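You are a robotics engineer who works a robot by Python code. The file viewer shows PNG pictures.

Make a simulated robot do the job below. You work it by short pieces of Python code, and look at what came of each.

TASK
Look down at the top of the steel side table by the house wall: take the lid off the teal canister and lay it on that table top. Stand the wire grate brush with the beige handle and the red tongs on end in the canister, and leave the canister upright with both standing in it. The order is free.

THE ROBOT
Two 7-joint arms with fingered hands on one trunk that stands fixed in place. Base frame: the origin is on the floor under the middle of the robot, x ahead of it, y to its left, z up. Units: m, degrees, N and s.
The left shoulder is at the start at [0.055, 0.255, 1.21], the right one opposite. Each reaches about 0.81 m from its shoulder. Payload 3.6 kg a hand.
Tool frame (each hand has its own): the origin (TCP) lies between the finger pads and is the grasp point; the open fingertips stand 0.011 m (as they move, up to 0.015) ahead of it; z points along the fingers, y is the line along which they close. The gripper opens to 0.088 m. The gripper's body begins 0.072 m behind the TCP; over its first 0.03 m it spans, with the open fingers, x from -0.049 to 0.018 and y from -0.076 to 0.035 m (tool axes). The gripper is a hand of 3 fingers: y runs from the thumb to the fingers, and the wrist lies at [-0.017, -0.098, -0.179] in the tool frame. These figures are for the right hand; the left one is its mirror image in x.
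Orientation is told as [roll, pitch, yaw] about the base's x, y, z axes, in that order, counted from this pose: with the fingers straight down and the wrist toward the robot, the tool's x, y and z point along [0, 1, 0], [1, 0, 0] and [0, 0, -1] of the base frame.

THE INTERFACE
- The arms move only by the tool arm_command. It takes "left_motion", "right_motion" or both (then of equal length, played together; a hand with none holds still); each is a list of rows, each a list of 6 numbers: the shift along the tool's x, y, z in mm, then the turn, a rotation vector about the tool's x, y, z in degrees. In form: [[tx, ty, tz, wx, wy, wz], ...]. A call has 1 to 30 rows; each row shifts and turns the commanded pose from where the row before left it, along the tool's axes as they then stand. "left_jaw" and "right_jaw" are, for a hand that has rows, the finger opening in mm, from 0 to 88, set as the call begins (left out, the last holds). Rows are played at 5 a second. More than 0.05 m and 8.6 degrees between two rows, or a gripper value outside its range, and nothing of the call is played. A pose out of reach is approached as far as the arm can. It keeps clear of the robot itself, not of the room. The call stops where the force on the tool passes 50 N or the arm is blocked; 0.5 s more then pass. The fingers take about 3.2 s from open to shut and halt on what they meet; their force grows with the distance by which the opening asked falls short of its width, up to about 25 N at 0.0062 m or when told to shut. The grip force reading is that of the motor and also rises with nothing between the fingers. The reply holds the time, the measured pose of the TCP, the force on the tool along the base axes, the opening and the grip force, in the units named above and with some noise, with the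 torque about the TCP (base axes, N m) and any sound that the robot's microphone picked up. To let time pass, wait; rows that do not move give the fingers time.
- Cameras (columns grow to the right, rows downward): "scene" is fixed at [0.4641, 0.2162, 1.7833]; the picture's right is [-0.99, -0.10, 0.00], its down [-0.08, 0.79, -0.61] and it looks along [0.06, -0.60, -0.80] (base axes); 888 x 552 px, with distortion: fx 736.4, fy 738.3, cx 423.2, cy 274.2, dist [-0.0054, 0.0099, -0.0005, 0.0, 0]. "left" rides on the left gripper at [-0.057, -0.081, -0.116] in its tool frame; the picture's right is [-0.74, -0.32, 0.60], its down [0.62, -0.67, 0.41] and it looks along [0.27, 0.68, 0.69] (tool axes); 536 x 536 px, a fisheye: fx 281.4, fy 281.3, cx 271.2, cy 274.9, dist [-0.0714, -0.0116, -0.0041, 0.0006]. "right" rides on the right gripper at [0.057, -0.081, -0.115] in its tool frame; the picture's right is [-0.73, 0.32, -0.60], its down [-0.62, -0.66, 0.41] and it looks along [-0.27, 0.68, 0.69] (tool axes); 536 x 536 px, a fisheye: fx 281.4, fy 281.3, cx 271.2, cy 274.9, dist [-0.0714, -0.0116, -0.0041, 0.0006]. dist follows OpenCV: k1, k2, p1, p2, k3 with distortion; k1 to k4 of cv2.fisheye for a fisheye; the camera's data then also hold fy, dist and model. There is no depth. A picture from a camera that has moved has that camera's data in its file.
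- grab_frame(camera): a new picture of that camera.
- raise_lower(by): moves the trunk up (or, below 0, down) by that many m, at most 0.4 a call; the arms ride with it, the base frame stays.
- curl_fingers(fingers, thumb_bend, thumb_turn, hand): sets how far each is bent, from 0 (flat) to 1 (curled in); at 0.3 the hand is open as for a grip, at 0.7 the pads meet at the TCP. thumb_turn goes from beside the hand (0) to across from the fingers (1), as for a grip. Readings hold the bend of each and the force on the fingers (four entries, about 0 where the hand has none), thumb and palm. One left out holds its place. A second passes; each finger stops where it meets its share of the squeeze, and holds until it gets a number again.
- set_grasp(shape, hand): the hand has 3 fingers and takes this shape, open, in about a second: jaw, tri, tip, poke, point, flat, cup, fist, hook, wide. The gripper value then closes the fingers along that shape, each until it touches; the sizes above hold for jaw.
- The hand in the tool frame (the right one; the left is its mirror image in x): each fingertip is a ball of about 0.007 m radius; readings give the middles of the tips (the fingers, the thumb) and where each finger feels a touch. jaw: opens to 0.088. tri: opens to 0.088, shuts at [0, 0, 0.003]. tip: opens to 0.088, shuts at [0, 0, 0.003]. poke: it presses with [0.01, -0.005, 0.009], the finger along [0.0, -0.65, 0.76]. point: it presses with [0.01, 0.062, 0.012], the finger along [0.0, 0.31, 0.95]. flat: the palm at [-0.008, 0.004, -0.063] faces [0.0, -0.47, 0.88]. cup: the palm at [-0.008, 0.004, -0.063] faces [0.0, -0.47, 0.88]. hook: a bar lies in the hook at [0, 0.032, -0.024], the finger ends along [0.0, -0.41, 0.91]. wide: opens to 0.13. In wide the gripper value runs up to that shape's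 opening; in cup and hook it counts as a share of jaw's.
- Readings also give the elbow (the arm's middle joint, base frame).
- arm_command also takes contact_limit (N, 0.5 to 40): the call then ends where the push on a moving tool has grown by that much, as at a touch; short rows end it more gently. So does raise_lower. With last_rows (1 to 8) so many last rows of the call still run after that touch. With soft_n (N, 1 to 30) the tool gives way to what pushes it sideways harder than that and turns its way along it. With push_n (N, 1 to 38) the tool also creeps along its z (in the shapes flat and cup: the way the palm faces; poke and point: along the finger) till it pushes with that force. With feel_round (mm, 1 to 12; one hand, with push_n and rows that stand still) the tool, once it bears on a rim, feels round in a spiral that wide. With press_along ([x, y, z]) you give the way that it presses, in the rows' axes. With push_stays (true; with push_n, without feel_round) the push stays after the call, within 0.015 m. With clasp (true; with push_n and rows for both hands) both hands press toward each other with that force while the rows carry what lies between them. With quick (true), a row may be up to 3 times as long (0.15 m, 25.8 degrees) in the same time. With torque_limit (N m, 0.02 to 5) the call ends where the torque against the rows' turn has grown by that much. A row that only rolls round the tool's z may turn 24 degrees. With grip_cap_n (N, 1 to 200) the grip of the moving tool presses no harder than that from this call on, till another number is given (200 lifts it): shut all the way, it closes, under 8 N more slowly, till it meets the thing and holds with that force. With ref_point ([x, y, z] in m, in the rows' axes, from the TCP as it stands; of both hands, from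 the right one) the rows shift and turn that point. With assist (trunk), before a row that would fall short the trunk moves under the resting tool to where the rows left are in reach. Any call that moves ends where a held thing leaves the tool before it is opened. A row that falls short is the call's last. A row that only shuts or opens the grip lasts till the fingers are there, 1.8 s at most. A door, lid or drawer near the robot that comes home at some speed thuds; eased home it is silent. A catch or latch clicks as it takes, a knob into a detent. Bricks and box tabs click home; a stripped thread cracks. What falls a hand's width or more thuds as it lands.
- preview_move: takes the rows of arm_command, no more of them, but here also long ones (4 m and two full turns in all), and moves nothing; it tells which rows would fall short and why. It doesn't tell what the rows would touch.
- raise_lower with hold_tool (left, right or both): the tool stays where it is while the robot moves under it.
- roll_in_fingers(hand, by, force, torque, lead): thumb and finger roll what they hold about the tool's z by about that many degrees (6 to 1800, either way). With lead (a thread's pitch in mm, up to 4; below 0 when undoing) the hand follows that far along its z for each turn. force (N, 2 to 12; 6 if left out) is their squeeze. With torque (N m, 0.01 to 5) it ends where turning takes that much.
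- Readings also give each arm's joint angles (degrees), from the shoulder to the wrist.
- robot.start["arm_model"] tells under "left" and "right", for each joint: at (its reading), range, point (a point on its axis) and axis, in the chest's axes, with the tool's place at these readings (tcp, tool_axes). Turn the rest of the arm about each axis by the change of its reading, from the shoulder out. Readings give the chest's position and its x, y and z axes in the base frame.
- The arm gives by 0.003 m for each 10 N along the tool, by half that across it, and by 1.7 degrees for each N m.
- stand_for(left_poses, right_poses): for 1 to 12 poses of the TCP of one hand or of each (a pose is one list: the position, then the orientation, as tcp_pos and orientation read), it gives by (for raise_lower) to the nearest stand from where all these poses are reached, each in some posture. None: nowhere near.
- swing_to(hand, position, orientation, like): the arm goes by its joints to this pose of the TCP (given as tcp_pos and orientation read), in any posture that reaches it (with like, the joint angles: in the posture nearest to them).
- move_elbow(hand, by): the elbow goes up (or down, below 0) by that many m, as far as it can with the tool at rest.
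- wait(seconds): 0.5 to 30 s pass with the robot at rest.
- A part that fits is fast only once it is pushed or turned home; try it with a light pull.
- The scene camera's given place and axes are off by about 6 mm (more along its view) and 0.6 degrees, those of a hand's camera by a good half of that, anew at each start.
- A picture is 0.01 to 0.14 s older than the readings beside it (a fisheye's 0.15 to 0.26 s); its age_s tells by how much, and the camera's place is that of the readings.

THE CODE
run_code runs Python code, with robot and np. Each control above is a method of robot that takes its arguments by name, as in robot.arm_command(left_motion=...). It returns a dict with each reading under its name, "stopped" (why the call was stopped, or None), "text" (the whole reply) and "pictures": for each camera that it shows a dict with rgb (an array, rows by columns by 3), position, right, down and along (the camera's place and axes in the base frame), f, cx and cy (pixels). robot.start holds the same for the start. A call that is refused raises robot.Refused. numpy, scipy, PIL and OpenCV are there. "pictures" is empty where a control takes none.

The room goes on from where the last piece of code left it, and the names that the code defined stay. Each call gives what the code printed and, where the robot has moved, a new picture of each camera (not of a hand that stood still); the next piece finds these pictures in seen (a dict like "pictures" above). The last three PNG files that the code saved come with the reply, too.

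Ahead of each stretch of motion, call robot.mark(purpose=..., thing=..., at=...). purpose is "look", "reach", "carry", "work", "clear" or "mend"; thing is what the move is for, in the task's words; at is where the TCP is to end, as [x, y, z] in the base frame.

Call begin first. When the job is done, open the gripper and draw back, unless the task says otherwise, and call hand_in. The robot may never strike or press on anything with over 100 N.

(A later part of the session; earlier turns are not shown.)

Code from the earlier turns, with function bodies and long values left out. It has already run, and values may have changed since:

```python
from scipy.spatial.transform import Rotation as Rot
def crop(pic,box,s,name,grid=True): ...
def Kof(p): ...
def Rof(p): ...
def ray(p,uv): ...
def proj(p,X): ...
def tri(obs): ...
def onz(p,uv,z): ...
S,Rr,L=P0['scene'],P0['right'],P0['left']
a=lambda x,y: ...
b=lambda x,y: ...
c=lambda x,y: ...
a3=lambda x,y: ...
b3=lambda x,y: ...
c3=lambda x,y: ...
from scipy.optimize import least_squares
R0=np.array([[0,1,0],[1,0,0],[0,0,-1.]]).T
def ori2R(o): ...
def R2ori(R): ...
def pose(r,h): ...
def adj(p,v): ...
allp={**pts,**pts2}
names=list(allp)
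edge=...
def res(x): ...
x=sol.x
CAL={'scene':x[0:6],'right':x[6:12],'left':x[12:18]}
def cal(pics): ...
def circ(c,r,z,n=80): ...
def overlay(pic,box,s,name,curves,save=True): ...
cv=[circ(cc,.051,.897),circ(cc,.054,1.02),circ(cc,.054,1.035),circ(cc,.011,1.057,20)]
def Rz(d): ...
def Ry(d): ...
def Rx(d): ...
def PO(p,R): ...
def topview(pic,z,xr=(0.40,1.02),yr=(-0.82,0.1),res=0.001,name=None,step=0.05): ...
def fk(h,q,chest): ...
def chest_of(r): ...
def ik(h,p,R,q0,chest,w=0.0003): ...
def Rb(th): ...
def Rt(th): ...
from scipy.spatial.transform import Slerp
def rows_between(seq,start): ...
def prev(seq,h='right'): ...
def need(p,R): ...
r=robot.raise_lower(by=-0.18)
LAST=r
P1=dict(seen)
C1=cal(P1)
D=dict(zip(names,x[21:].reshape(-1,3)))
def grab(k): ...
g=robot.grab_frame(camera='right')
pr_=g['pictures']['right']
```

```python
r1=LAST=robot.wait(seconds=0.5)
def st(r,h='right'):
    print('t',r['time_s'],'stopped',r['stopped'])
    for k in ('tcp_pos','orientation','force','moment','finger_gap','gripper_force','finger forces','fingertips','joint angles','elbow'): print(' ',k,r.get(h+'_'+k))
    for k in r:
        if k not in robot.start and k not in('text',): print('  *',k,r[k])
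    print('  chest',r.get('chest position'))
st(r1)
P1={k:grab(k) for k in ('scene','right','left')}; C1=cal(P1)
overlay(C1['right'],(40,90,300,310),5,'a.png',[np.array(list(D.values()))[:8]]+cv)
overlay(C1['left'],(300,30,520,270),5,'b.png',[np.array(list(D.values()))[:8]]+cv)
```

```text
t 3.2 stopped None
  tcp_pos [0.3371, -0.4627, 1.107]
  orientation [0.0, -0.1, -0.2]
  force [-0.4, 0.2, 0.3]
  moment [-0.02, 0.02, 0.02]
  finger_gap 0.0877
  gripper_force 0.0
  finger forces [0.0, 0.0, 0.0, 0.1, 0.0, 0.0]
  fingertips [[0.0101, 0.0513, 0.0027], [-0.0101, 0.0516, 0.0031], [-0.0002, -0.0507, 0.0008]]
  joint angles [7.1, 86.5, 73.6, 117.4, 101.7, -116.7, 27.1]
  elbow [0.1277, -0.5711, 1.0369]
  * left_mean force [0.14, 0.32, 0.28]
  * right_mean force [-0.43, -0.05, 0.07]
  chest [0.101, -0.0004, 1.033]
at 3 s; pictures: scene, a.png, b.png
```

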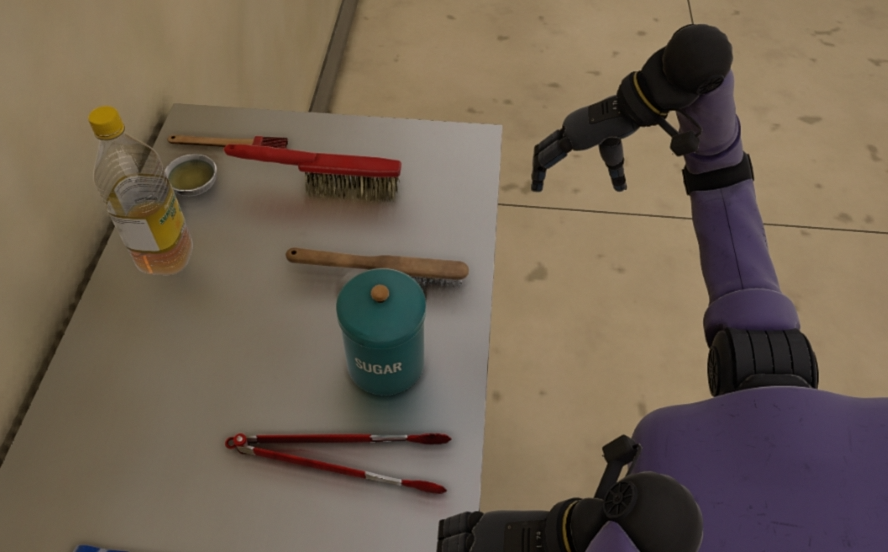

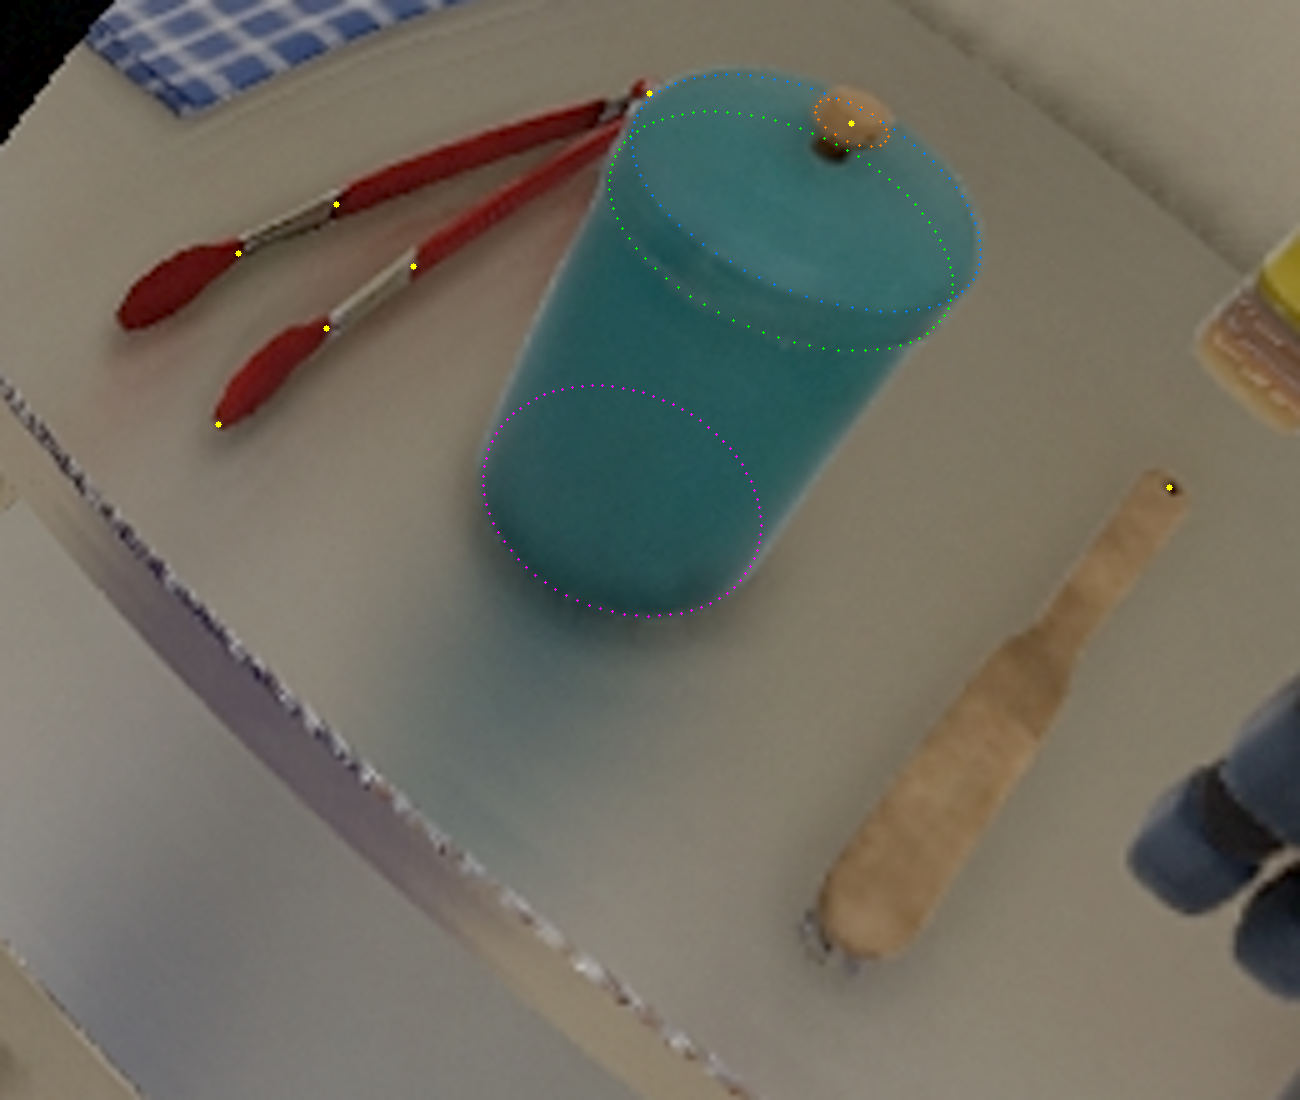

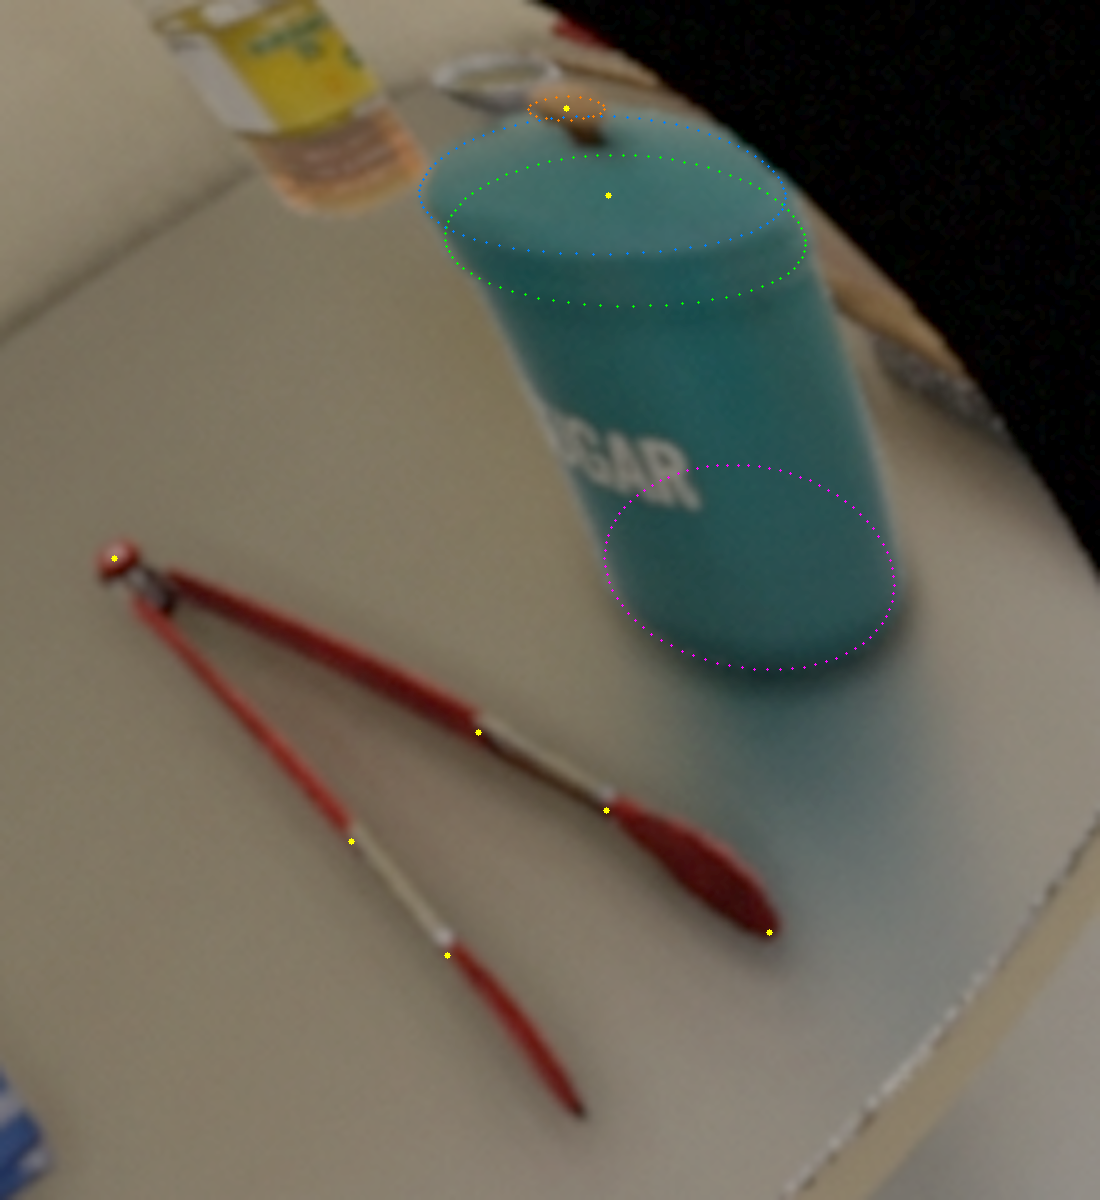

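```python
ch=chest_of(r1); q0=np.array(r1['right_joint angles']); CMD={h:pose(r1,h) for h in ('left','right')}
print(fk('right',q0,ch)[0], fk('right',q0,ch)[2][1])
def show(nm,p,R,qs):
    q,e1,e2=ik('right',np.array(p),R,np.array(qs,float),ch); P=fk('right',q,ch)[2]
    print(nm,q.round(),round(e1,4),'elb',P[3].round(3),'wr',P[5].round(3)); return q
for yaw in (-20,0,20,40):
  for qs in ([90,50,-30,70,60,-90,30],[100,50,-60,70,60,-90,30]):
    q=show('pre %d'%yaw,[.573,-.3,1.11],Rz(yaw)@R0,qs)
q=show('knob',[.573,-.3,1.058],R0,q)
q=show('lid',[.51,-.56,.936],R0,q)
q=show('brush',[.665,-.446,.926],Rb(22),q)
q=show('over',[.58,-.3,1.25],Rz(20)@Rb(105),q)
q=show('in',[.60,-.3,1.09],Rz(20)@Rb(100),q)
q=show('mid',[.55,-.2,1.05],Ry(-60)@R0,q)
q=show('tongs',[.665,-.155,.913],Rt(12),q)
q=show('over',[.55,-.3,1.25],Rt(100),q)
q=show('in',[.55,-.3,1.09],Rt(100),q)
print(prev([([.573,-.3,1.11],R0),([.573,-.3,1.058],R0),([.51,-.56,.936],R0),([.665,-.446,.926],Rb(22))]))
```

```text
[ 0.3351 -0.4594  1.1104] [ 0.1175 -0.2533  1.0293]
pre -20 [ 119.   46.  -59.   97.   67. -115.   58.] 0.0 elb [ 0.343 -0.459  1.101] wr [ 0.475 -0.282  1.289]
pre -20 [ 119.   46.  -59.   97.   67. -115.   58.] 0.0 elb [ 0.343 -0.459  1.101] wr [ 0.475 -0.282  1.289]
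pre 0 [ 107.   43.  -40.   96.   65. -115.   36.] 0.0 elb [ 0.358 -0.452  1.062] wr [ 0.475 -0.317  1.289]
pre 0 [ 115.   48.  -52.   96.   73. -108.   39.] 0.0 elb [ 0.337 -0.47   1.086] wr [ 0.475 -0.317  1.289]
pre 20 [ 104.   43.  -34.   91.   73. -111.   17.] 0.0 elb [ 0.358 -0.453  1.051] wr [ 0.487 -0.349  1.289]
pre 20 [ 112.   49.  -49.   91.   82. -102.   19.] 0.0 elb [ 0.334 -0.475  1.078] wr [ 0.487 -0.349  1.289]
pre 40 [ 103.   41.  -31.   84.   81. -111.   -2.] 0.0 elb [ 0.363 -0.447  1.049] wr [ 0.509 -0.376  1.289]
pre 40 [ 110.   47.  -45.   84.   90. -102.   -2.] 0.0 elb [ 0.342 -0.468  1.072] wr [ 0.509 -0.376  1.289]
knob [ 105.   51.  -49.  103.   70. -105.   41.] 0.0 elb [ 0.33  -0.482  1.049] wr [ 0.475 -0.317  1.237]
lid [ 94.  92. -64.  96.  90. -68.   4.] 0.0 elb [ 0.133 -0.566  1.039] wr [ 0.412 -0.577  1.115]
brush [  99.   48.  -56.   44.  105.  -92. -100.] 0.0001 elb [ 0.343 -0.47   1.025] wr [ 0.614 -0.544  1.098]
over [  79.   51.   -8.  100.  113.  -54. -116.] 0.0 elb [ 0.308 -0.495  0.97 ] wr [ 0.447 -0.453  1.22 ]
in [  49.   47.    3.  107.  114.  -53. -130.] 0.0 elb [ 0.261 -0.484  0.873] wr [ 0.465 -0.453  1.076]
mid [  44.   -1.  -14.  144.  164.   78. -172.] 0.0116 elb [ 0.297 -0.242  0.772] wr [ 0.352 -0.198  1.053]
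tongs [ 77. -23.  -1.  64. 123. 115. -97.] 0.0232 elb [ 0.385 -0.131  0.922] wr [ 0.623 -0.068  1.074]
over [ 77. -11.  -5. 128. 132.  89. -93.] 0.0 elb [ 0.403 -0.193  0.914] wr [ 0.377 -0.202  1.202]
in [ 42.  -6.  -9. 139. 129.  73. -75.] 0.0 elb [ 0.286 -0.214  0.768] wr [ 0.377 -0.202  1.042]
every row is in reach
right fingertips at the last pose, as now bent (base frame): [[0.656, -0.394, 0.921], [0.675, -0.394, 0.928], [0.665, -0.496, 0.927]]
at 3 s; pictures: scene
```

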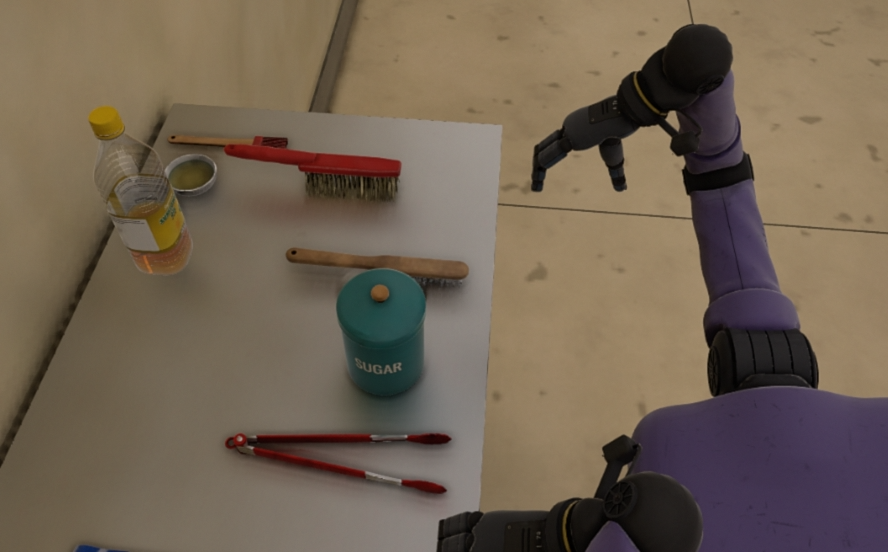

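```python
qa=show('pre',[.5725,-.3005,1.105],R0,[100,50,-60,70,60,-90,30])
for s in np.linspace(0,1,11):
    p,R,P=fk('right',q0+(qa-q0)*s,ch)
    print(round(s,1),p.round(3),R2ori(R).round(),(p+R@[0,.055,.011]).round(3),P[3].round(3))
seq=[([.573,-.3,1.11],R0),([.573,-.3,1.058],R0),([.573,-.3,1.10],R0),([.51,-.56,1.0],R0),([.51,-.56,.936],R0),([.51,-.56,1.0],R0),([.64,-.446,.99],Rb(22)),([.665,-.446,.926],Rb(22)),([.64,-.446,1.05],Rb(30)),([.58,-.4,1.25],Rz(20)@Rb(105)),([.58,-.3,1.25],Rz(20)@Rb(105)),([.60,-.3,1.09],Rz(20)@Rb(100)),([.53,-.32,1.12],Rz(20)@Rb(90)),([.55,-.2,1.12],Ry(-30)@R0),([.65,-.155,1.0],Rt(15)),([.665,-.155,.913],Rt(15)),([.62,-.155,1.1],Rt(40)),([.55,-.3,1.25],Rt(100)),([.55,-.3,1.09],Rt(100))]
for n in (8,12,len(seq)):
    try: print(prev(seq[:n]))
    except Exception as e: print(e)
```

```text
pre [ 114.   49.  -52.   97.   73. -107.   39.] 0.0 elb [ 0.336 -0.472  1.083] wr [ 0.475 -0.317  1.284]
0.0 [ 0.335 -0.459  1.11 ] [-0. -0. -0.] [ 0.39 -0.46  1.1 ] [ 0.127 -0.566  1.037]
0.1 [ 0.35  -0.472  1.095] [ 6.  0. -3.] [ 0.405 -0.473  1.084] [ 0.132 -0.566  1.016]
0.2 [ 0.37  -0.476  1.079] [11.  1. -5.] [ 0.425 -0.479  1.068] [ 0.146 -0.564  0.997]
0.3 [ 0.396 -0.473  1.065] [15.  2. -5.] [ 0.451 -0.475  1.053] [ 0.165 -0.559  0.981]
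0.4 [ 0.425 -0.461  1.055] [18.  3. -4.] [ 0.479 -0.462  1.042] [ 0.191 -0.553  0.972]
0.5 [ 0.456 -0.441  1.05 ] [19.  3. -3.] [ 0.51  -0.441  1.037] [ 0.219 -0.544  0.97 ]
0.6 [ 0.486 -0.415  1.051] [19.  4. -1.] [ 0.54  -0.413  1.037] [ 0.249 -0.533  0.977]
0.7 [ 0.514 -0.385  1.058] [17.  4.  0.] [ 0.568 -0.381  1.044] [ 0.278 -0.52   0.992]
0.8 [ 0.538 -0.353  1.07 ] [13.  3.  1.] [ 0.592 -0.35   1.056] [ 0.304 -0.505  1.016]
0.9 [ 0.557 -0.324  1.086] [7. 2. 1.] [ 0.612 -0.322  1.073] [ 0.323 -0.489  1.046]
1.0 [ 0.573 -0.301  1.105] [0. 0. 0.] [ 0.628 -0.301  1.094] [ 0.336 -0.472  1.083]
every row is in reach
right fingertips at the last pose, as now bent (base frame): [[0.656, -0.394, 0.921], [0.675, -0.394, 0.928], [0.665, -0.496, 0.927]]
right hand would fall short: row 12 (row 12: joint 1, 5 at its end (1 is at the shoulder); short by 0.114 m and 3.0 degrees; another posture of the arm reaches the last pose; with assist the robot looks for a place from which the rows are in reach)
right fingertips at the last pose, as now bent (base frame): [[0.586, -0.249, 1.082], [0.583, -0.25, 1.101], [0.618, -0.346, 1.091]]
right hand would fall short: row 12, 13, 15, 16, 17, 18, 19 (row 12: joint 1, 5 at its end (1 is at the shoulder); short by 0.114 m and 3.0 degrees; another posture of the arm reaches the last pose; with assist the robot looks for a place from which the rows are in reach)
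right fingertips at the last pose, as now bent (base frame): [[0.551, -0.35, 1.102], [0.554, -0.35, 1.082], [0.55, -0.248, 1.091]]
at 3 s; pictures: scene
```

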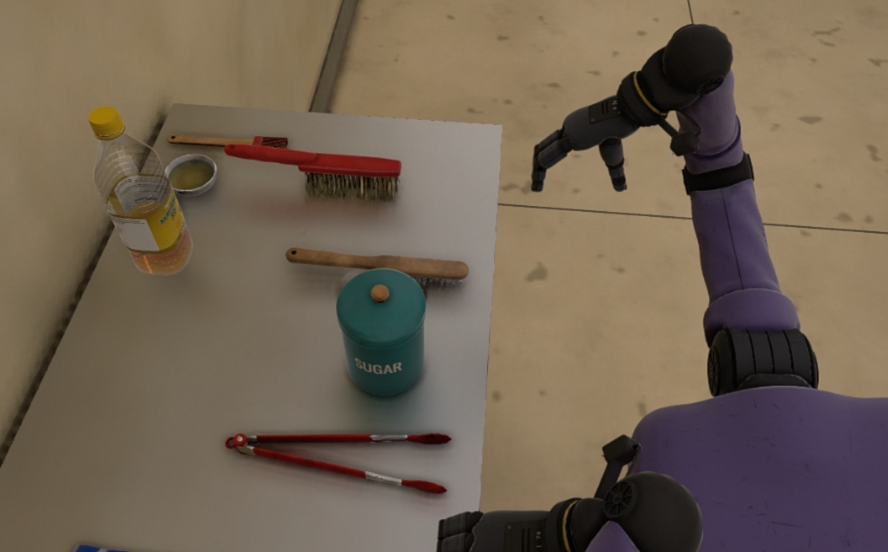

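```python
qa=show('pre',[.56,-.312,1.135],R0,[100,50,-62,70,60,-90,30])
for s in np.linspace(0,1,11):
    p,R,P=fk('right',q0+(qa-q0)*s,ch)
    print(round(s,1),p.round(3),R2ori(R).round(),(p+R@[0,.055,.011]).round(3),P[3].round(3))
```

```text
pre [ 118.   49.  -52.   94.   75. -110.   37.] 0.0 elb [ 0.33  -0.472  1.1  ] wr [ 0.462 -0.329  1.314]
0.0 [ 0.335 -0.459  1.11 ] [-0. -0. -0.] [ 0.39 -0.46  1.1 ] [ 0.127 -0.566  1.037]
0.1 [ 0.349 -0.472  1.097] [ 6. -0. -3.] [ 0.404 -0.474  1.086] [ 0.132 -0.566  1.016]
0.2 [ 0.368 -0.478  1.083] [11.  1. -4.] [ 0.423 -0.48   1.071] [ 0.146 -0.564  0.997]
0.3 [ 0.392 -0.475  1.071] [15.  1. -5.] [ 0.447 -0.477  1.059] [ 0.166 -0.559  0.983]
0.4 [ 0.421 -0.464  1.063] [18.  2. -4.] [ 0.475 -0.464  1.05 ] [ 0.192 -0.553  0.975]
0.5 [ 0.451 -0.445  1.061] [20.  3. -2.] [ 0.505 -0.443  1.048] [ 0.222 -0.544  0.975]
0.6 [ 0.48  -0.42   1.065] [19.  3. -0.] [ 0.534 -0.417  1.052] [ 0.252 -0.533  0.983]
0.7 [ 0.507 -0.391  1.076] [17.  4.  1.] [ 0.561 -0.387  1.062] [ 0.28  -0.52   1.001]
0.8 [ 0.529 -0.361  1.091] [13.  3.  2.] [ 0.583 -0.357  1.077] [ 0.304 -0.505  1.028]
0.9 [ 0.547 -0.334  1.111] [7. 2. 2.] [ 0.602 -0.331  1.098] [ 0.321 -0.489  1.061]
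1.0 [ 0.56  -0.312  1.135] [0. 0. 0.] [ 0.615 -0.312  1.124] [ 0.33  -0.472  1.1  ]
at 3 s; pictures: none, as the robot has not moved
```

```python
robot.mark(purpose='reach',thing='lid of the teal canister',at=[0.573,-0.30,1.058])
r=robot.swing_to(hand='right',position=[.56,-.312,1.135],orientation=[0,0,0],like=[float(v) for v in qa]); print(r['stopped'])
CMD['right']=(np.array([.56,-.312,1.135]),R0)
r2=LAST=robot.wait(seconds=0.5); st(r2)
P2={k:grab(k) for k in ('scene','right')}; C2=cal(P2)
overlay(C2['right'],(140,260,380,480),5,'a.png',[np.array(list(D.values()))[:1]]+cv)
```

```text
None
t 9.7 stopped None
  tcp_pos [0.5605, -0.3119, 1.1347]
  orientation [0.2, -0.1, 0.3]
  force [-0.2, -0.6, -0.1]
  moment [0.01, -0.02, -0.03]
  finger_gap 0.0877
  gripper_force 0.1
  finger forces [0.0, 0.1, 0.1, 0.0, 0.0, 0.1]
  fingertips [[0.0101, 0.0513, 0.0027], [-0.0101, 0.0516, 0.0031], [0.0006, -0.052, 0.0013]]
  joint angles [-27.0, 126.3, 78.4, 94.1, 96.6, -86.8, 39.5]
  elbow [0.2565, -0.4907, 1.1789]
  * left_mean force [0.29, -0.29, -0.2]
  * right_mean force [0.4, -0.37, 0.19]
  chest [0.1015, -0.0, 1.0332]
at 10 s; pictures: scene, right, a.png
```

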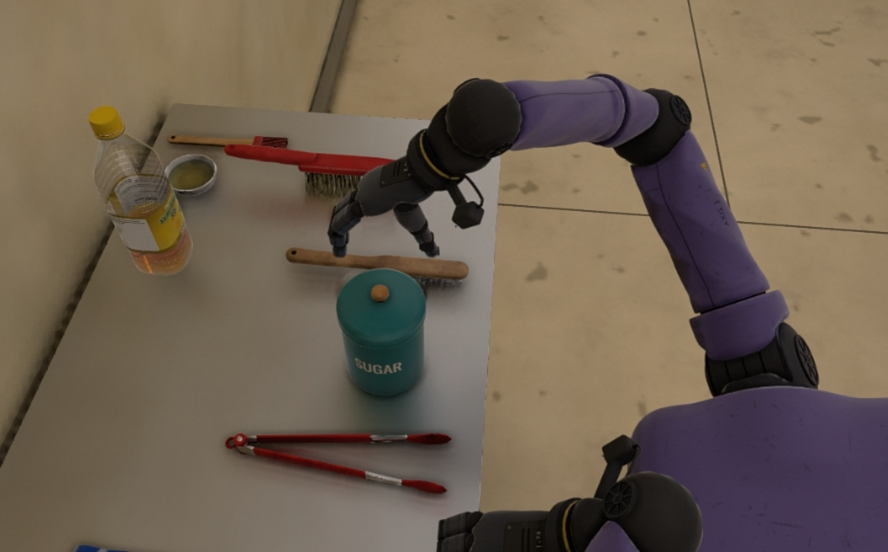

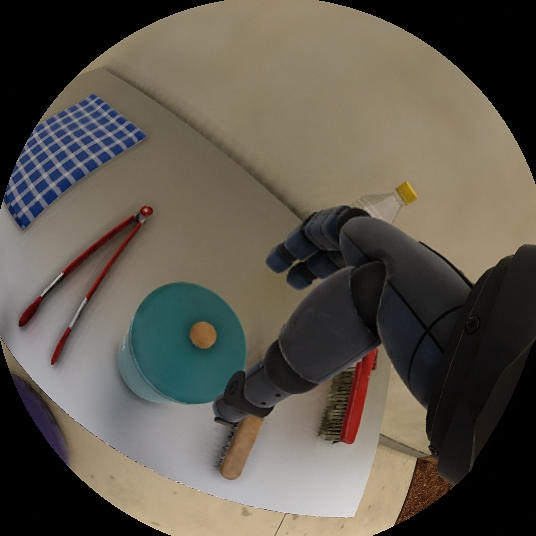

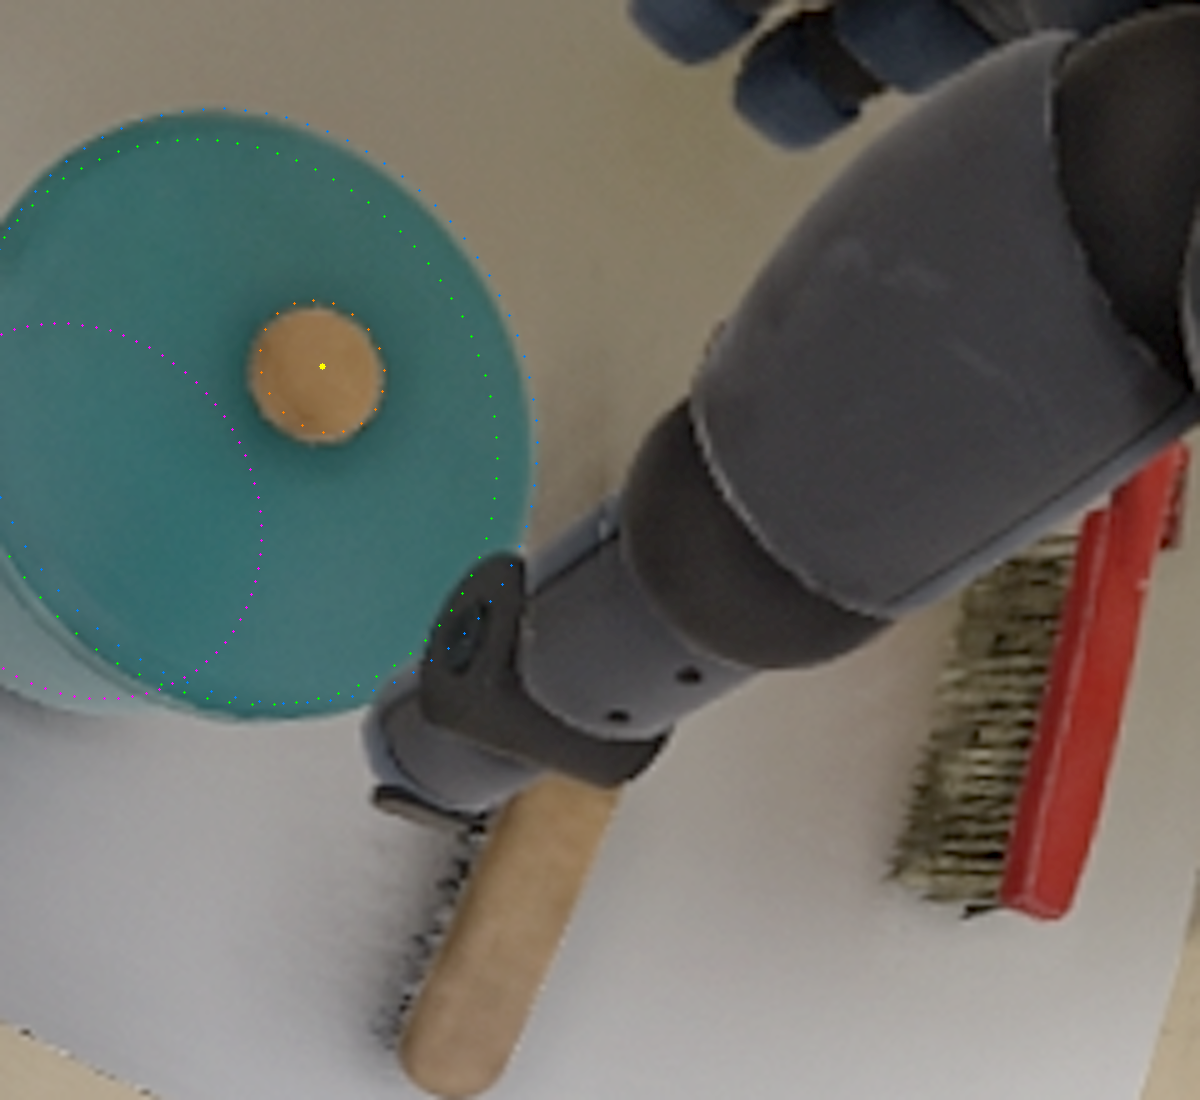

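```python
crop(P2['right'],(0,190,180,380),6,'a.png')
crop(P2['scene'],(310,190,470,310),6,'b.png')
crop(P2['scene'],(215,415,465,505),5,'c.png')
p_,R_=pose(r2,'right'); t2=p_+np.array(r2['right_fingertips'])@R_.T
print(((proj(C2['scene'],t2)-[310,190]+.5)*6).round())
p_,R_=pose(r1,'right'); t1=p_+np.array(r1['right_fingertips'])@R_.T
print(((proj(C2['scene'],t1)-[510,120]+.5)*6).round())
```

```text
[[199. 364.]
 [215. 284.]
 [748. 362.]]
[[176. 397.]
 [176. 330.]
 [663. 393.]]
at 10 s; pictures: a.png, b.png, c.png
```

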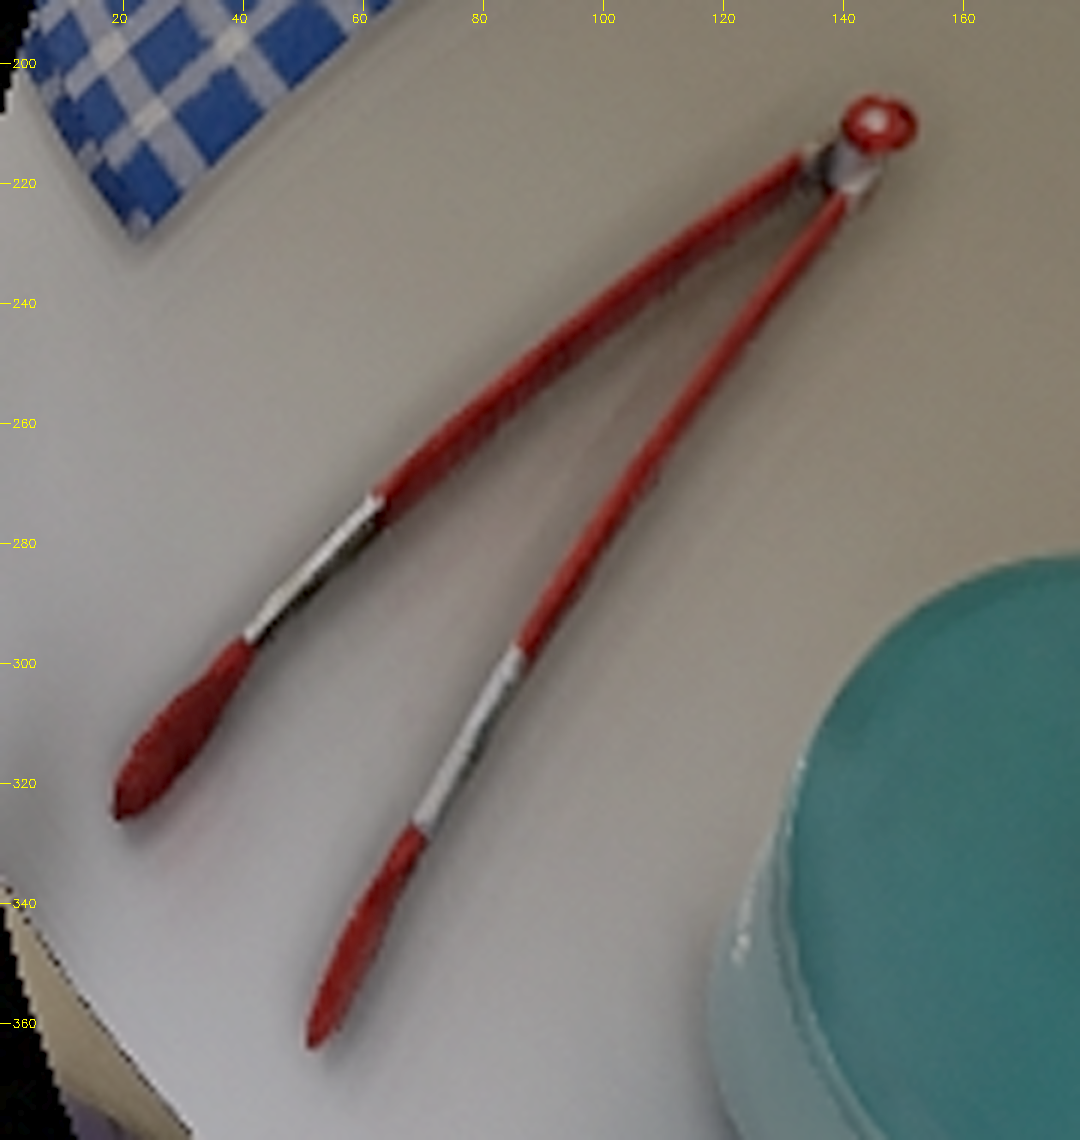

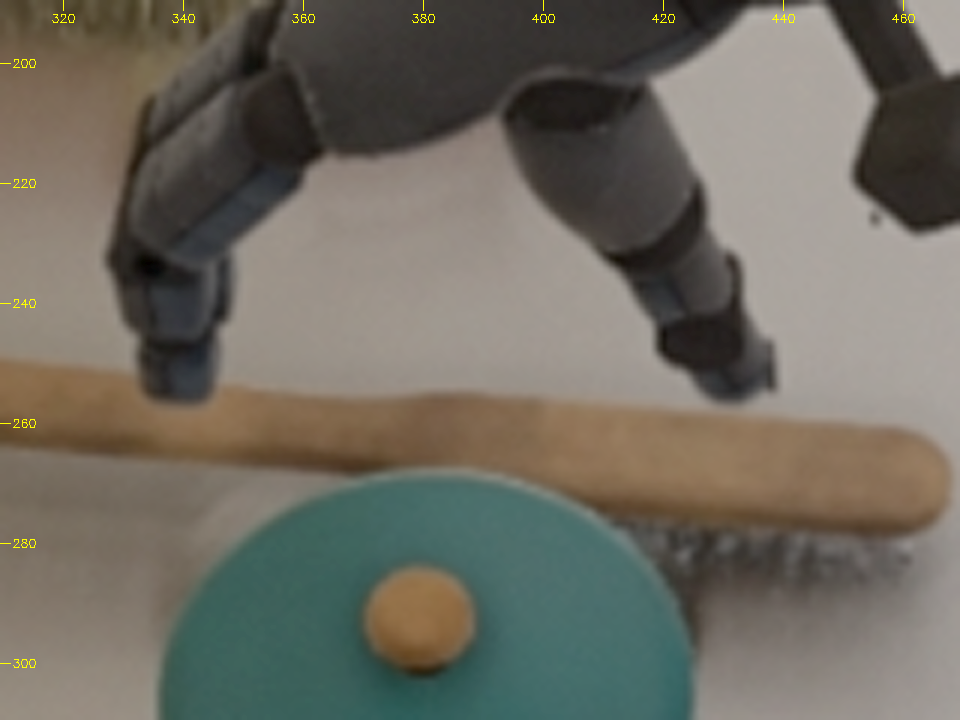

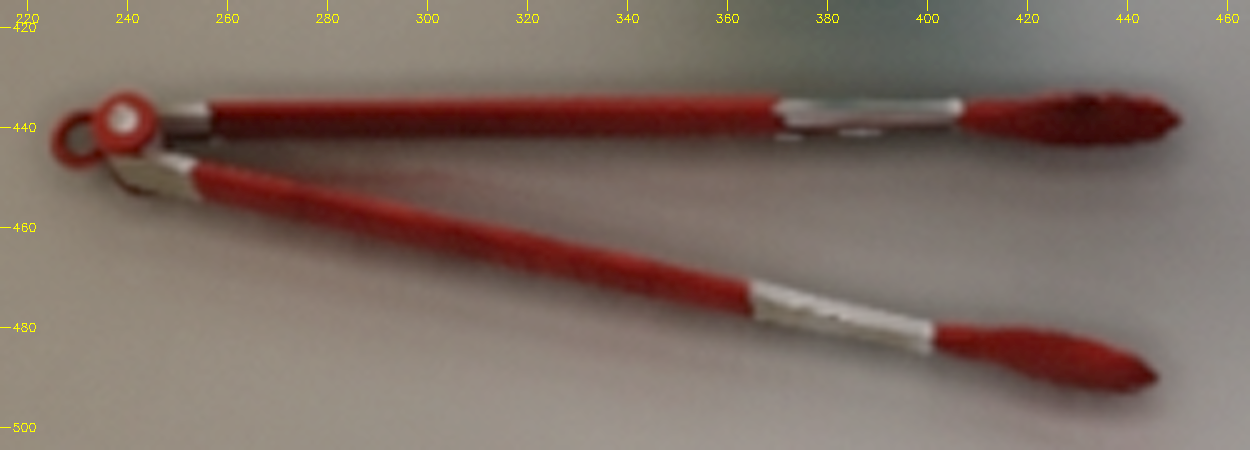

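```python
def U(box,s): return lambda x,y:(box[0]+x/s-.5,box[1]+y/s-.5)
VIEW={'S':('scene',S),'R0':('right',Rr),'L0':('left',L),'R1':('right',P1['right']),'L1':('left',P1['left']),'R2':('right',P2['right'])}
vid={id(S):'S',id(Rr):'R0',id(L):'L0'}
OBS={n:[(vid[id(p)],uv) for p,uv in allp[n]] for n in ('knob','hole','pivot','R_tip','L_tip','cap','cloth_nr','cloth_fr','tab_nr','R_tip_start','L_tip_start')}
u=U((40,90),5); OBS['knob'].append(('R1',u(853,117))); OBS['hole'].append(('R1',u(1173,488))); OBS['R_tip'].append(('R1',u(221,426))); OBS['L_tip'].append(('R1',u(121,324))); OBS['cloth_nr'].append(('R1',u(186,117)))
u=U((300,30),5); OBS['knob'].append(('L1',u(566,107))); OBS['pivot'].append(('L1',u(117,554))); OBS['R_tip'].append(('L1',u(775,933))); OBS['L_tip'].append(('L1',u(582,1114)))
u=U((0,190),6); OBS['knob'].append(('R2',U((140,260),5)(316,376))); OBS['pivot'].append(('R2',u(874,121))); OBS['R_tip'].append(('R2',u(311,1047))); OBS['L_tip'].append(('R2',u(116,819))); OBS['cloth_nr'].append(('R2',u(140,243)))
OBS['R_tip_start'].append(('R2',u(419,830)));OBS['L_tip_start'].append(('R2',u(248,642)))
u=U((215,415),5); OBS['R_tip'].append(('S',u(1180,121))); OBS['L_tip'].append(('S',u(1157,377)))
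OBS['tab_nr'].append(('R2',(355,517.5))); OBS['cap'].append(('R2',(406,192)))
EDGE=[(vid[id(p)],uv) for p,uv in edge]+[('R2',U((0,190),6)(*q)) for q in [(8,885),(190,1135)]]+[('L1',U((300,30),5)(*q)) for q in [(905,1070),(1085,845)]]+[('R1',U((40,90),5)(*q)) for q in [(10,395),(370,772),(735,1085)]]
HAND=[(robot.start,0,(556,67.5)),(robot.start,2,(653.3,66.5)),(r2,0,U((310,190),6)(178,368)),(r2,2,U((310,190),6)(728,366))]
def BA():
    global CAL,D,ZT,VADJ
    ns=list(OBS); vs=[v for v in VIEW if v!='S']; ci={'scene':0,'right':1,'left':2}
    def cams(x):
        cs={}
        for v,(k,p) in VIEW.items():
            q=adj(p,x[6*ci[k]:6*ci[k]+6])
            if v!='S': j=21+6*vs.index(v); q=adj(q,x[j:j+6])
            cs[v]=q
        return cs
    o=21+6*len(vs)
    def res(x):
        cs=cams(x); zt,x0,k=x[18:21]; X=x[o:].reshape(-1,3); r=[]
        for i,s in enumerate((1,.55,.55)):
            r+=list(x[6*i:6*i+3]/(0.004*s)/np.array([1,1,1.5]))+list(x[6*i+3:6*i+6]/(np.radians(.4)*s))
        r+=list((x[21:o].reshape(-1,6)/np.array([.0006]*3+[.002]*3)).ravel())
        for n,Xi in zip(ns,X):
            sg=0.4 if n in('knob','hole','pivot') else (0.6 if n.endswith('tip') else 1.0)
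            for v,uv in OBS[n]: r+=list((proj(cs[v],Xi)[0]-uv)/sg)
        D=dict(zip(ns,X))
        for v,uv in EDGE:
            e=onz(cs[v],uv,zt); r.append((e[0]-x0-k*e[1])/0.0015)
        r+=[(D['tab_nr'][2]-zt)/.001,(D['cloth_nr'][2]-zt-.002)/.002,(D['cloth_fr'][2]-zt-.005)/.003,(D['R_tip'][2]-D['L_tip'][2])/.0005]
        for rr,i,uv in HAND:
            p_,R_=pose(rr,'right'); r+=list((proj(cs['S'],p_+R_@rr['right_fingertips'][i])[0]-uv)/1.3)
        return np.array(r)
    x0=np.r_[np.zeros(18),0.896,0.433,0,np.zeros(6*len(vs)),np.concatenate([tri([(VIEW[v][1],uv) for v,uv in OBS[n]])[0] for n in ns])]
    sol=least_squares(res,x0,x_scale=0.01,loss='soft_l1',f_scale=2); x=sol.x
    sd=np.sqrt(np.diag(np.linalg.inv(sol.jac.T@sol.jac)))
    print(sol.cost,len(sol.fun)-len(x)); print(x[:18].reshape(3,6),x[18:21],sd[18])
    D=dict(zip(ns,x[o:].reshape(-1,3))); ZT=x[18]; VADJ=cams(x)
    for n,s in zip(ns,sd[o:].reshape(-1,3)): print(n,D[n],s)
    CAL={'scene':x[0:6],'right':x[6:12],'left':x[12:18]}
BA()
```

```text
25.42618640981768 92
[[ 0.0016 -0.0005  0.0087  0.0017 -0.0009 -0.0007]
 [ 0.0012  0.0007 -0.007  -0.001  -0.003   0.003 ]
 [ 0.0006  0.     -0.0065 -0.0028  0.0004 -0.0024]] [ 0.9004  0.4292 -0.0018] 0.0027259764180864077
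knob [ 0.5694 -0.2996  1.0608] [0.0011 0.0015 0.0019]
hole [ 0.7231 -0.4439  0.9409] [0.0018 0.002  0.0025]
pivot [ 0.7308 -0.1552  0.929 ] [0.0018 0.0016 0.0026]
R_tip [ 0.4714 -0.1888  0.9135] [0.0013 0.0015 0.0024]
L_tip [ 0.4714 -0.1222  0.9137] [0.0013 0.0015 0.0024]
cap [ 0.9296 -0.4494  1.1643] [0.0029 0.0027 0.0026]
cloth_nr [ 0.5689 -0.0144  0.902 ] [0.0021 0.0022 0.0031]
cloth_fr [ 0.8903 -0.0143  0.9068] [0.0031 0.0021 0.0035]
tab_nr [ 0.4303 -0.8003  0.9007] [0.0021 0.004  0.0029]
R_tip_start [ 0.5257 -0.1837  0.9172] [0.0015 0.0017 0.0032]
L_tip_start [ 0.5257 -0.1259  0.9163] [0.0016 0.0017 0.0031]
at 10 s; pictures: none, as the robot has not moved
```

```python
from scipy.interpolate import CubicSpline, PchipInterpolator
from scipy.spatial.transform import RotationSpline
def path(wps,start,v=0.03,w=6.0,nmin=3,ease=True,n=None):
    ps=np.array([start[0]]+[np.array(p,float) for p,_ in wps]); Rs=Rot.from_matrix([start[1]]+[R for _,R in wps])
    seg=[max(np.linalg.norm(ps[i+1]-ps[i])/v,np.degrees((Rs[i].inv()*Rs[i+1]).magnitude())/w,1e-3) for i in range(len(wps))]
    t=np.r_[0,np.cumsum(seg)]
    fp=PchipInterpolator(t,ps) if len(t)>2 else (lambda s:ps[0]+np.outer(s/t[-1],ps[1]-ps[0]))
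    fr=Slerp(t,Rs)
    if n is None: n=max(nmin,int(np.ceil(t[-1]+(2 if ease else 0))))
    wt=np.ones(n)
    if ease: wt=np.minimum(1,np.minimum(np.arange(1,n+1),np.arange(n,0,-1))/3.)
    s=np.clip(np.cumsum(wt)/wt.sum()*t[-1],0,t[-1])
    return list(zip(fp(s),fr(s).as_matrix()))
def play(seq,h='right',jaw=None,hold=0,**kw):
    global LAST
    seq=list(seq)+[seq[-1]]*hold
    rows=rows_between(seq,CMD[h]); A=np.array(rows)
    assert np.linalg.norm(A[:,:3],axis=1).max()<=50 and np.linalg.norm(A[:,3:],axis=1).max()<=8.6,(np.linalg.norm(A[:,:3],axis=1).max(),np.linalg.norm(A[:,3:],axis=1).max())
    A[np.abs(A)<1e-6]=0; rows=A.tolist()
    for i in range(0,len(rows),30):
        k={h+'_motion':rows[i:i+30]}
        if jaw is not None and i==0: k[h+'_jaw']=jaw
        LAST=robot.arm_command(**k,**kw)
        if LAST['stopped']:
            print('STOP',LAST['stopped']); CMD[h]=pose(LAST,h); return LAST
        CMD[h]=seq[min(i+29,len(seq)-1)]
    return LAST
def go(wps,h='right',jaw=None,hold=0,v=0.03,w=6.0,n=None,ease=True,**kw):
    return play(path(wps,CMD[h],v,w,n=n,ease=ease),h,jaw,hold,**kw)
def grip(jaw,n,h='right',**kw): return play([CMD[h]]*n,h,jaw,**kw)
KN=np.array([.570,-.2998,1.063])
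robot.mark(purpose='reach',thing='lid of the teal canister',at=KN.tolist())
r=go([(KN+[0,0,.03],R0),(KN,R0)],jaw=40,v=0.011,hold=1); st(r)
overlay(adj(grab('right'),CAL['right']),(140,220,380,440),4,'a.png',[np.array([D['knob']]),circ(D['knob'],.0115,D['knob'][2],30)])
crop(grab('left'),(350,10,490,110),7,'b.png')
```

```text
t 11.9 stopped None
  tcp_pos [0.5689, -0.3009, 1.0632]
  orientation [0.2, -0.1, 0.3]
  force [0.7, 0.1, -0.7]
  moment [-0.01, -0.04, -0.02]
  finger_gap 0.0401
  gripper_force 0.1
  finger forces [0.0, 0.0, 0.0, 0.0, 0.0, 0.0]
  fingertips [[0.0103, 0.0274, 0.0031], [-0.0098, 0.0283, 0.0024], [0.0003, -0.0275, 0.0017]]
  joint angles [-31.2, 123.0, 73.6, 103.9, 91.3, -78.6, 46.1]
  elbow [0.2591, -0.5013, 1.1572]
  * right joints allow a turn about the tool's z of [80.0, -120.0]
  chest [0.1015, -0.0, 1.0332]
at 12 s; pictures: scene, right, a.png, b.png
```

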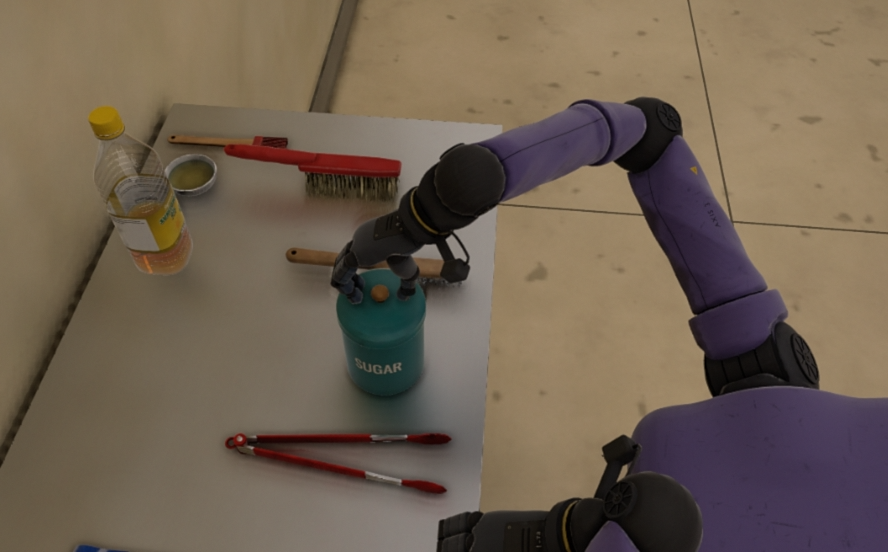

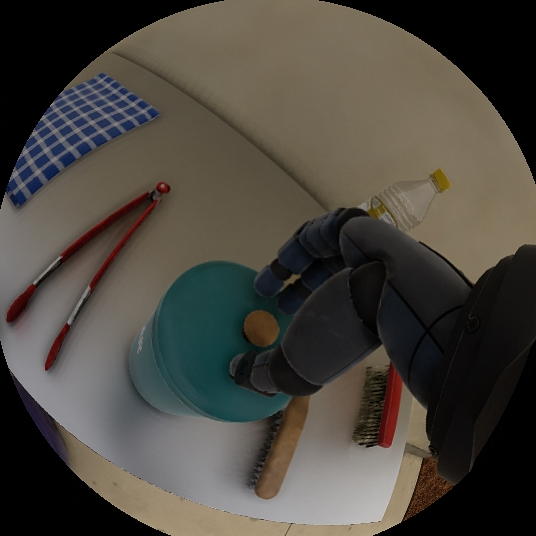

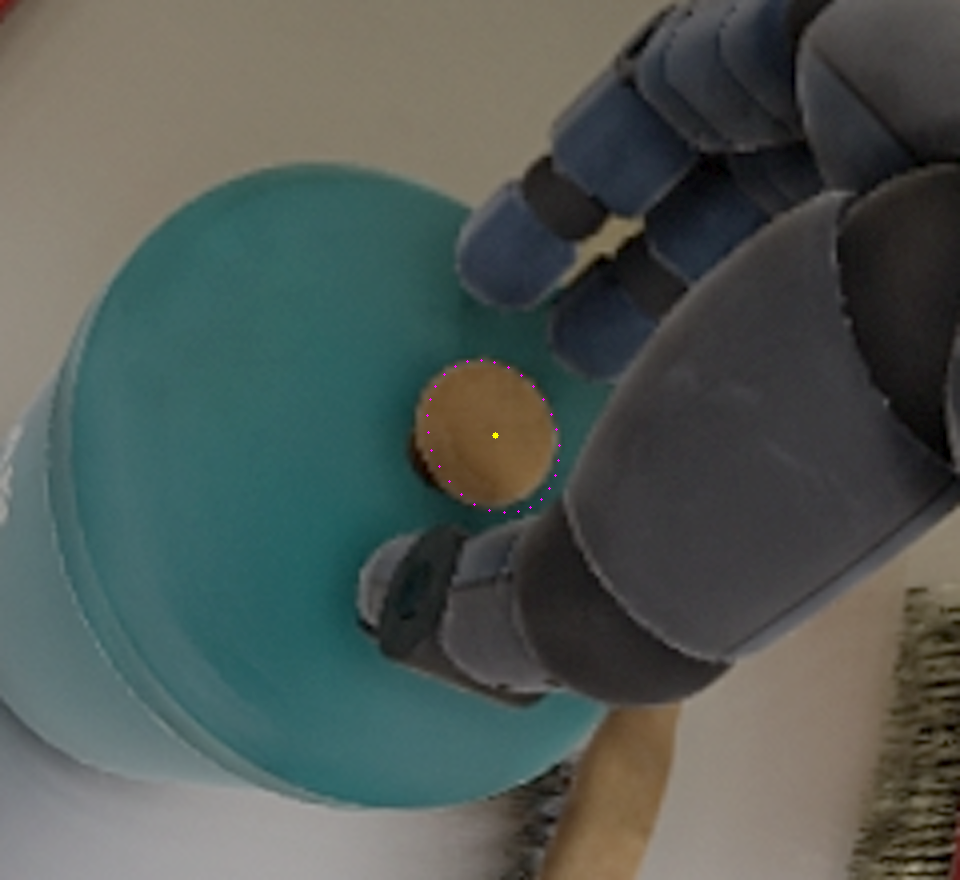

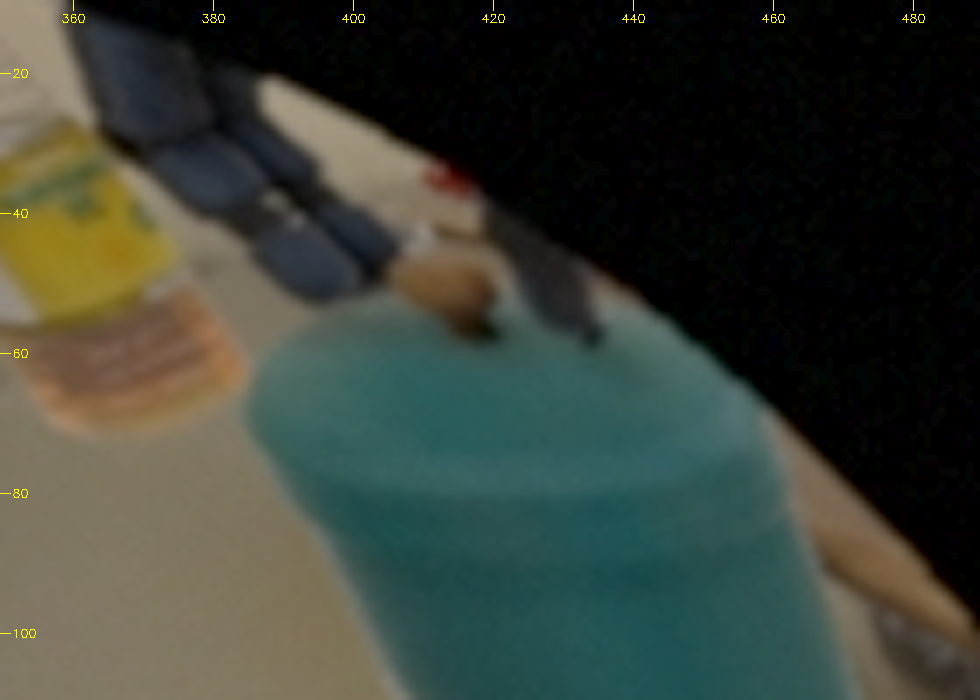

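```python
KN=KN+[0.0005,.001,-.0015]
r=play([(KN,R0)]*6,jaw=0,grip_cap_n=16); st(r)
S_before=grab('scene')
if r['right_finger_gap']>0.010:
    robot.mark(purpose='carry',thing='lid of the teal canister',at=[0.505,-0.56,0.94])
    r=go([(KN+[0,0,.014],R0)],n=4,hold=2); st(r)
    crop(grab('left'),(350,10,510,190),6,'b.png')
```

```text
t 13.6 stopped None
  tcp_pos [0.5698, -0.2993, 1.0623]
  orientation [0.2, -0.1, 0.3]
  force [-0.4, 0.7, -0.1]
  moment [0.03, 0.02, 0.0]
  finger_gap 0.0156
  gripper_force 13.2
  finger forces [1.2, 2.9, 0.0, 0.0, 4.8, 0.0]
  fingertips [[0.0099, 0.0131, 0.0028], [-0.01, 0.0132, 0.003], [0.0005, -0.0168, 0.0021]]
  joint angles [-31.4, 123.0, 73.5, 104.1, 91.2, -78.4, 46.3]
  elbow [0.2591, -0.5013, 1.1572]
  * left_mean force [0.11, -0.09, 0.09]
  * right_mean force [0.01, -0.32, 0.14]
  * right_touch [[0.0058, 0.0091, 0.0032], [-0.0071, 0.0083, 0.0029], [-0.0005, -0.0113, 0.0029]]
  * right joints allow a turn about the tool's z of [80.0, -120.0]
  chest [0.1015, -0.0, 1.0332]
t 14.9 stopped None
  tcp_pos [0.5691, -0.3003, 1.0755]
  orientation [0.2, 0.0, 0.3]
  force [-0.8, 0.0, -1.1]
  moment [0.01, 0.01, 0.03]
  finger_gap 0.0123
  gripper_force 15.9
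  finger forces [4.8, 9.3, 0.1, 0.0, 13.4, 0.0]
  fingertips [[0.0099, 0.0131, 0.0028], [-0.01, 0.0132, 0.003], [0.001, -0.0158, 0.002]]
  joint angles [-31.4, 123.8, 75.6, 102.1, 92.1, -80.4, 45.2]
  elbow [0.2635, -0.5009, 1.1616]
  * left_mean force [0.37, -0.32, -0.01]
  * right_mean force [0.1, -0.31, -0.33]
  * right_touch [[0.0063, 0.0096, 0.0038], [-0.0072, 0.0096, 0.003], [0.0004, -0.0114, 0.004]]
  * right joints allow a turn about the tool's z of [70.0, -120.0]
  * heard pop
  chest [0.1017, -0.0008, 1.0324]
at 15 s; pictures: scene, right, b.png
```

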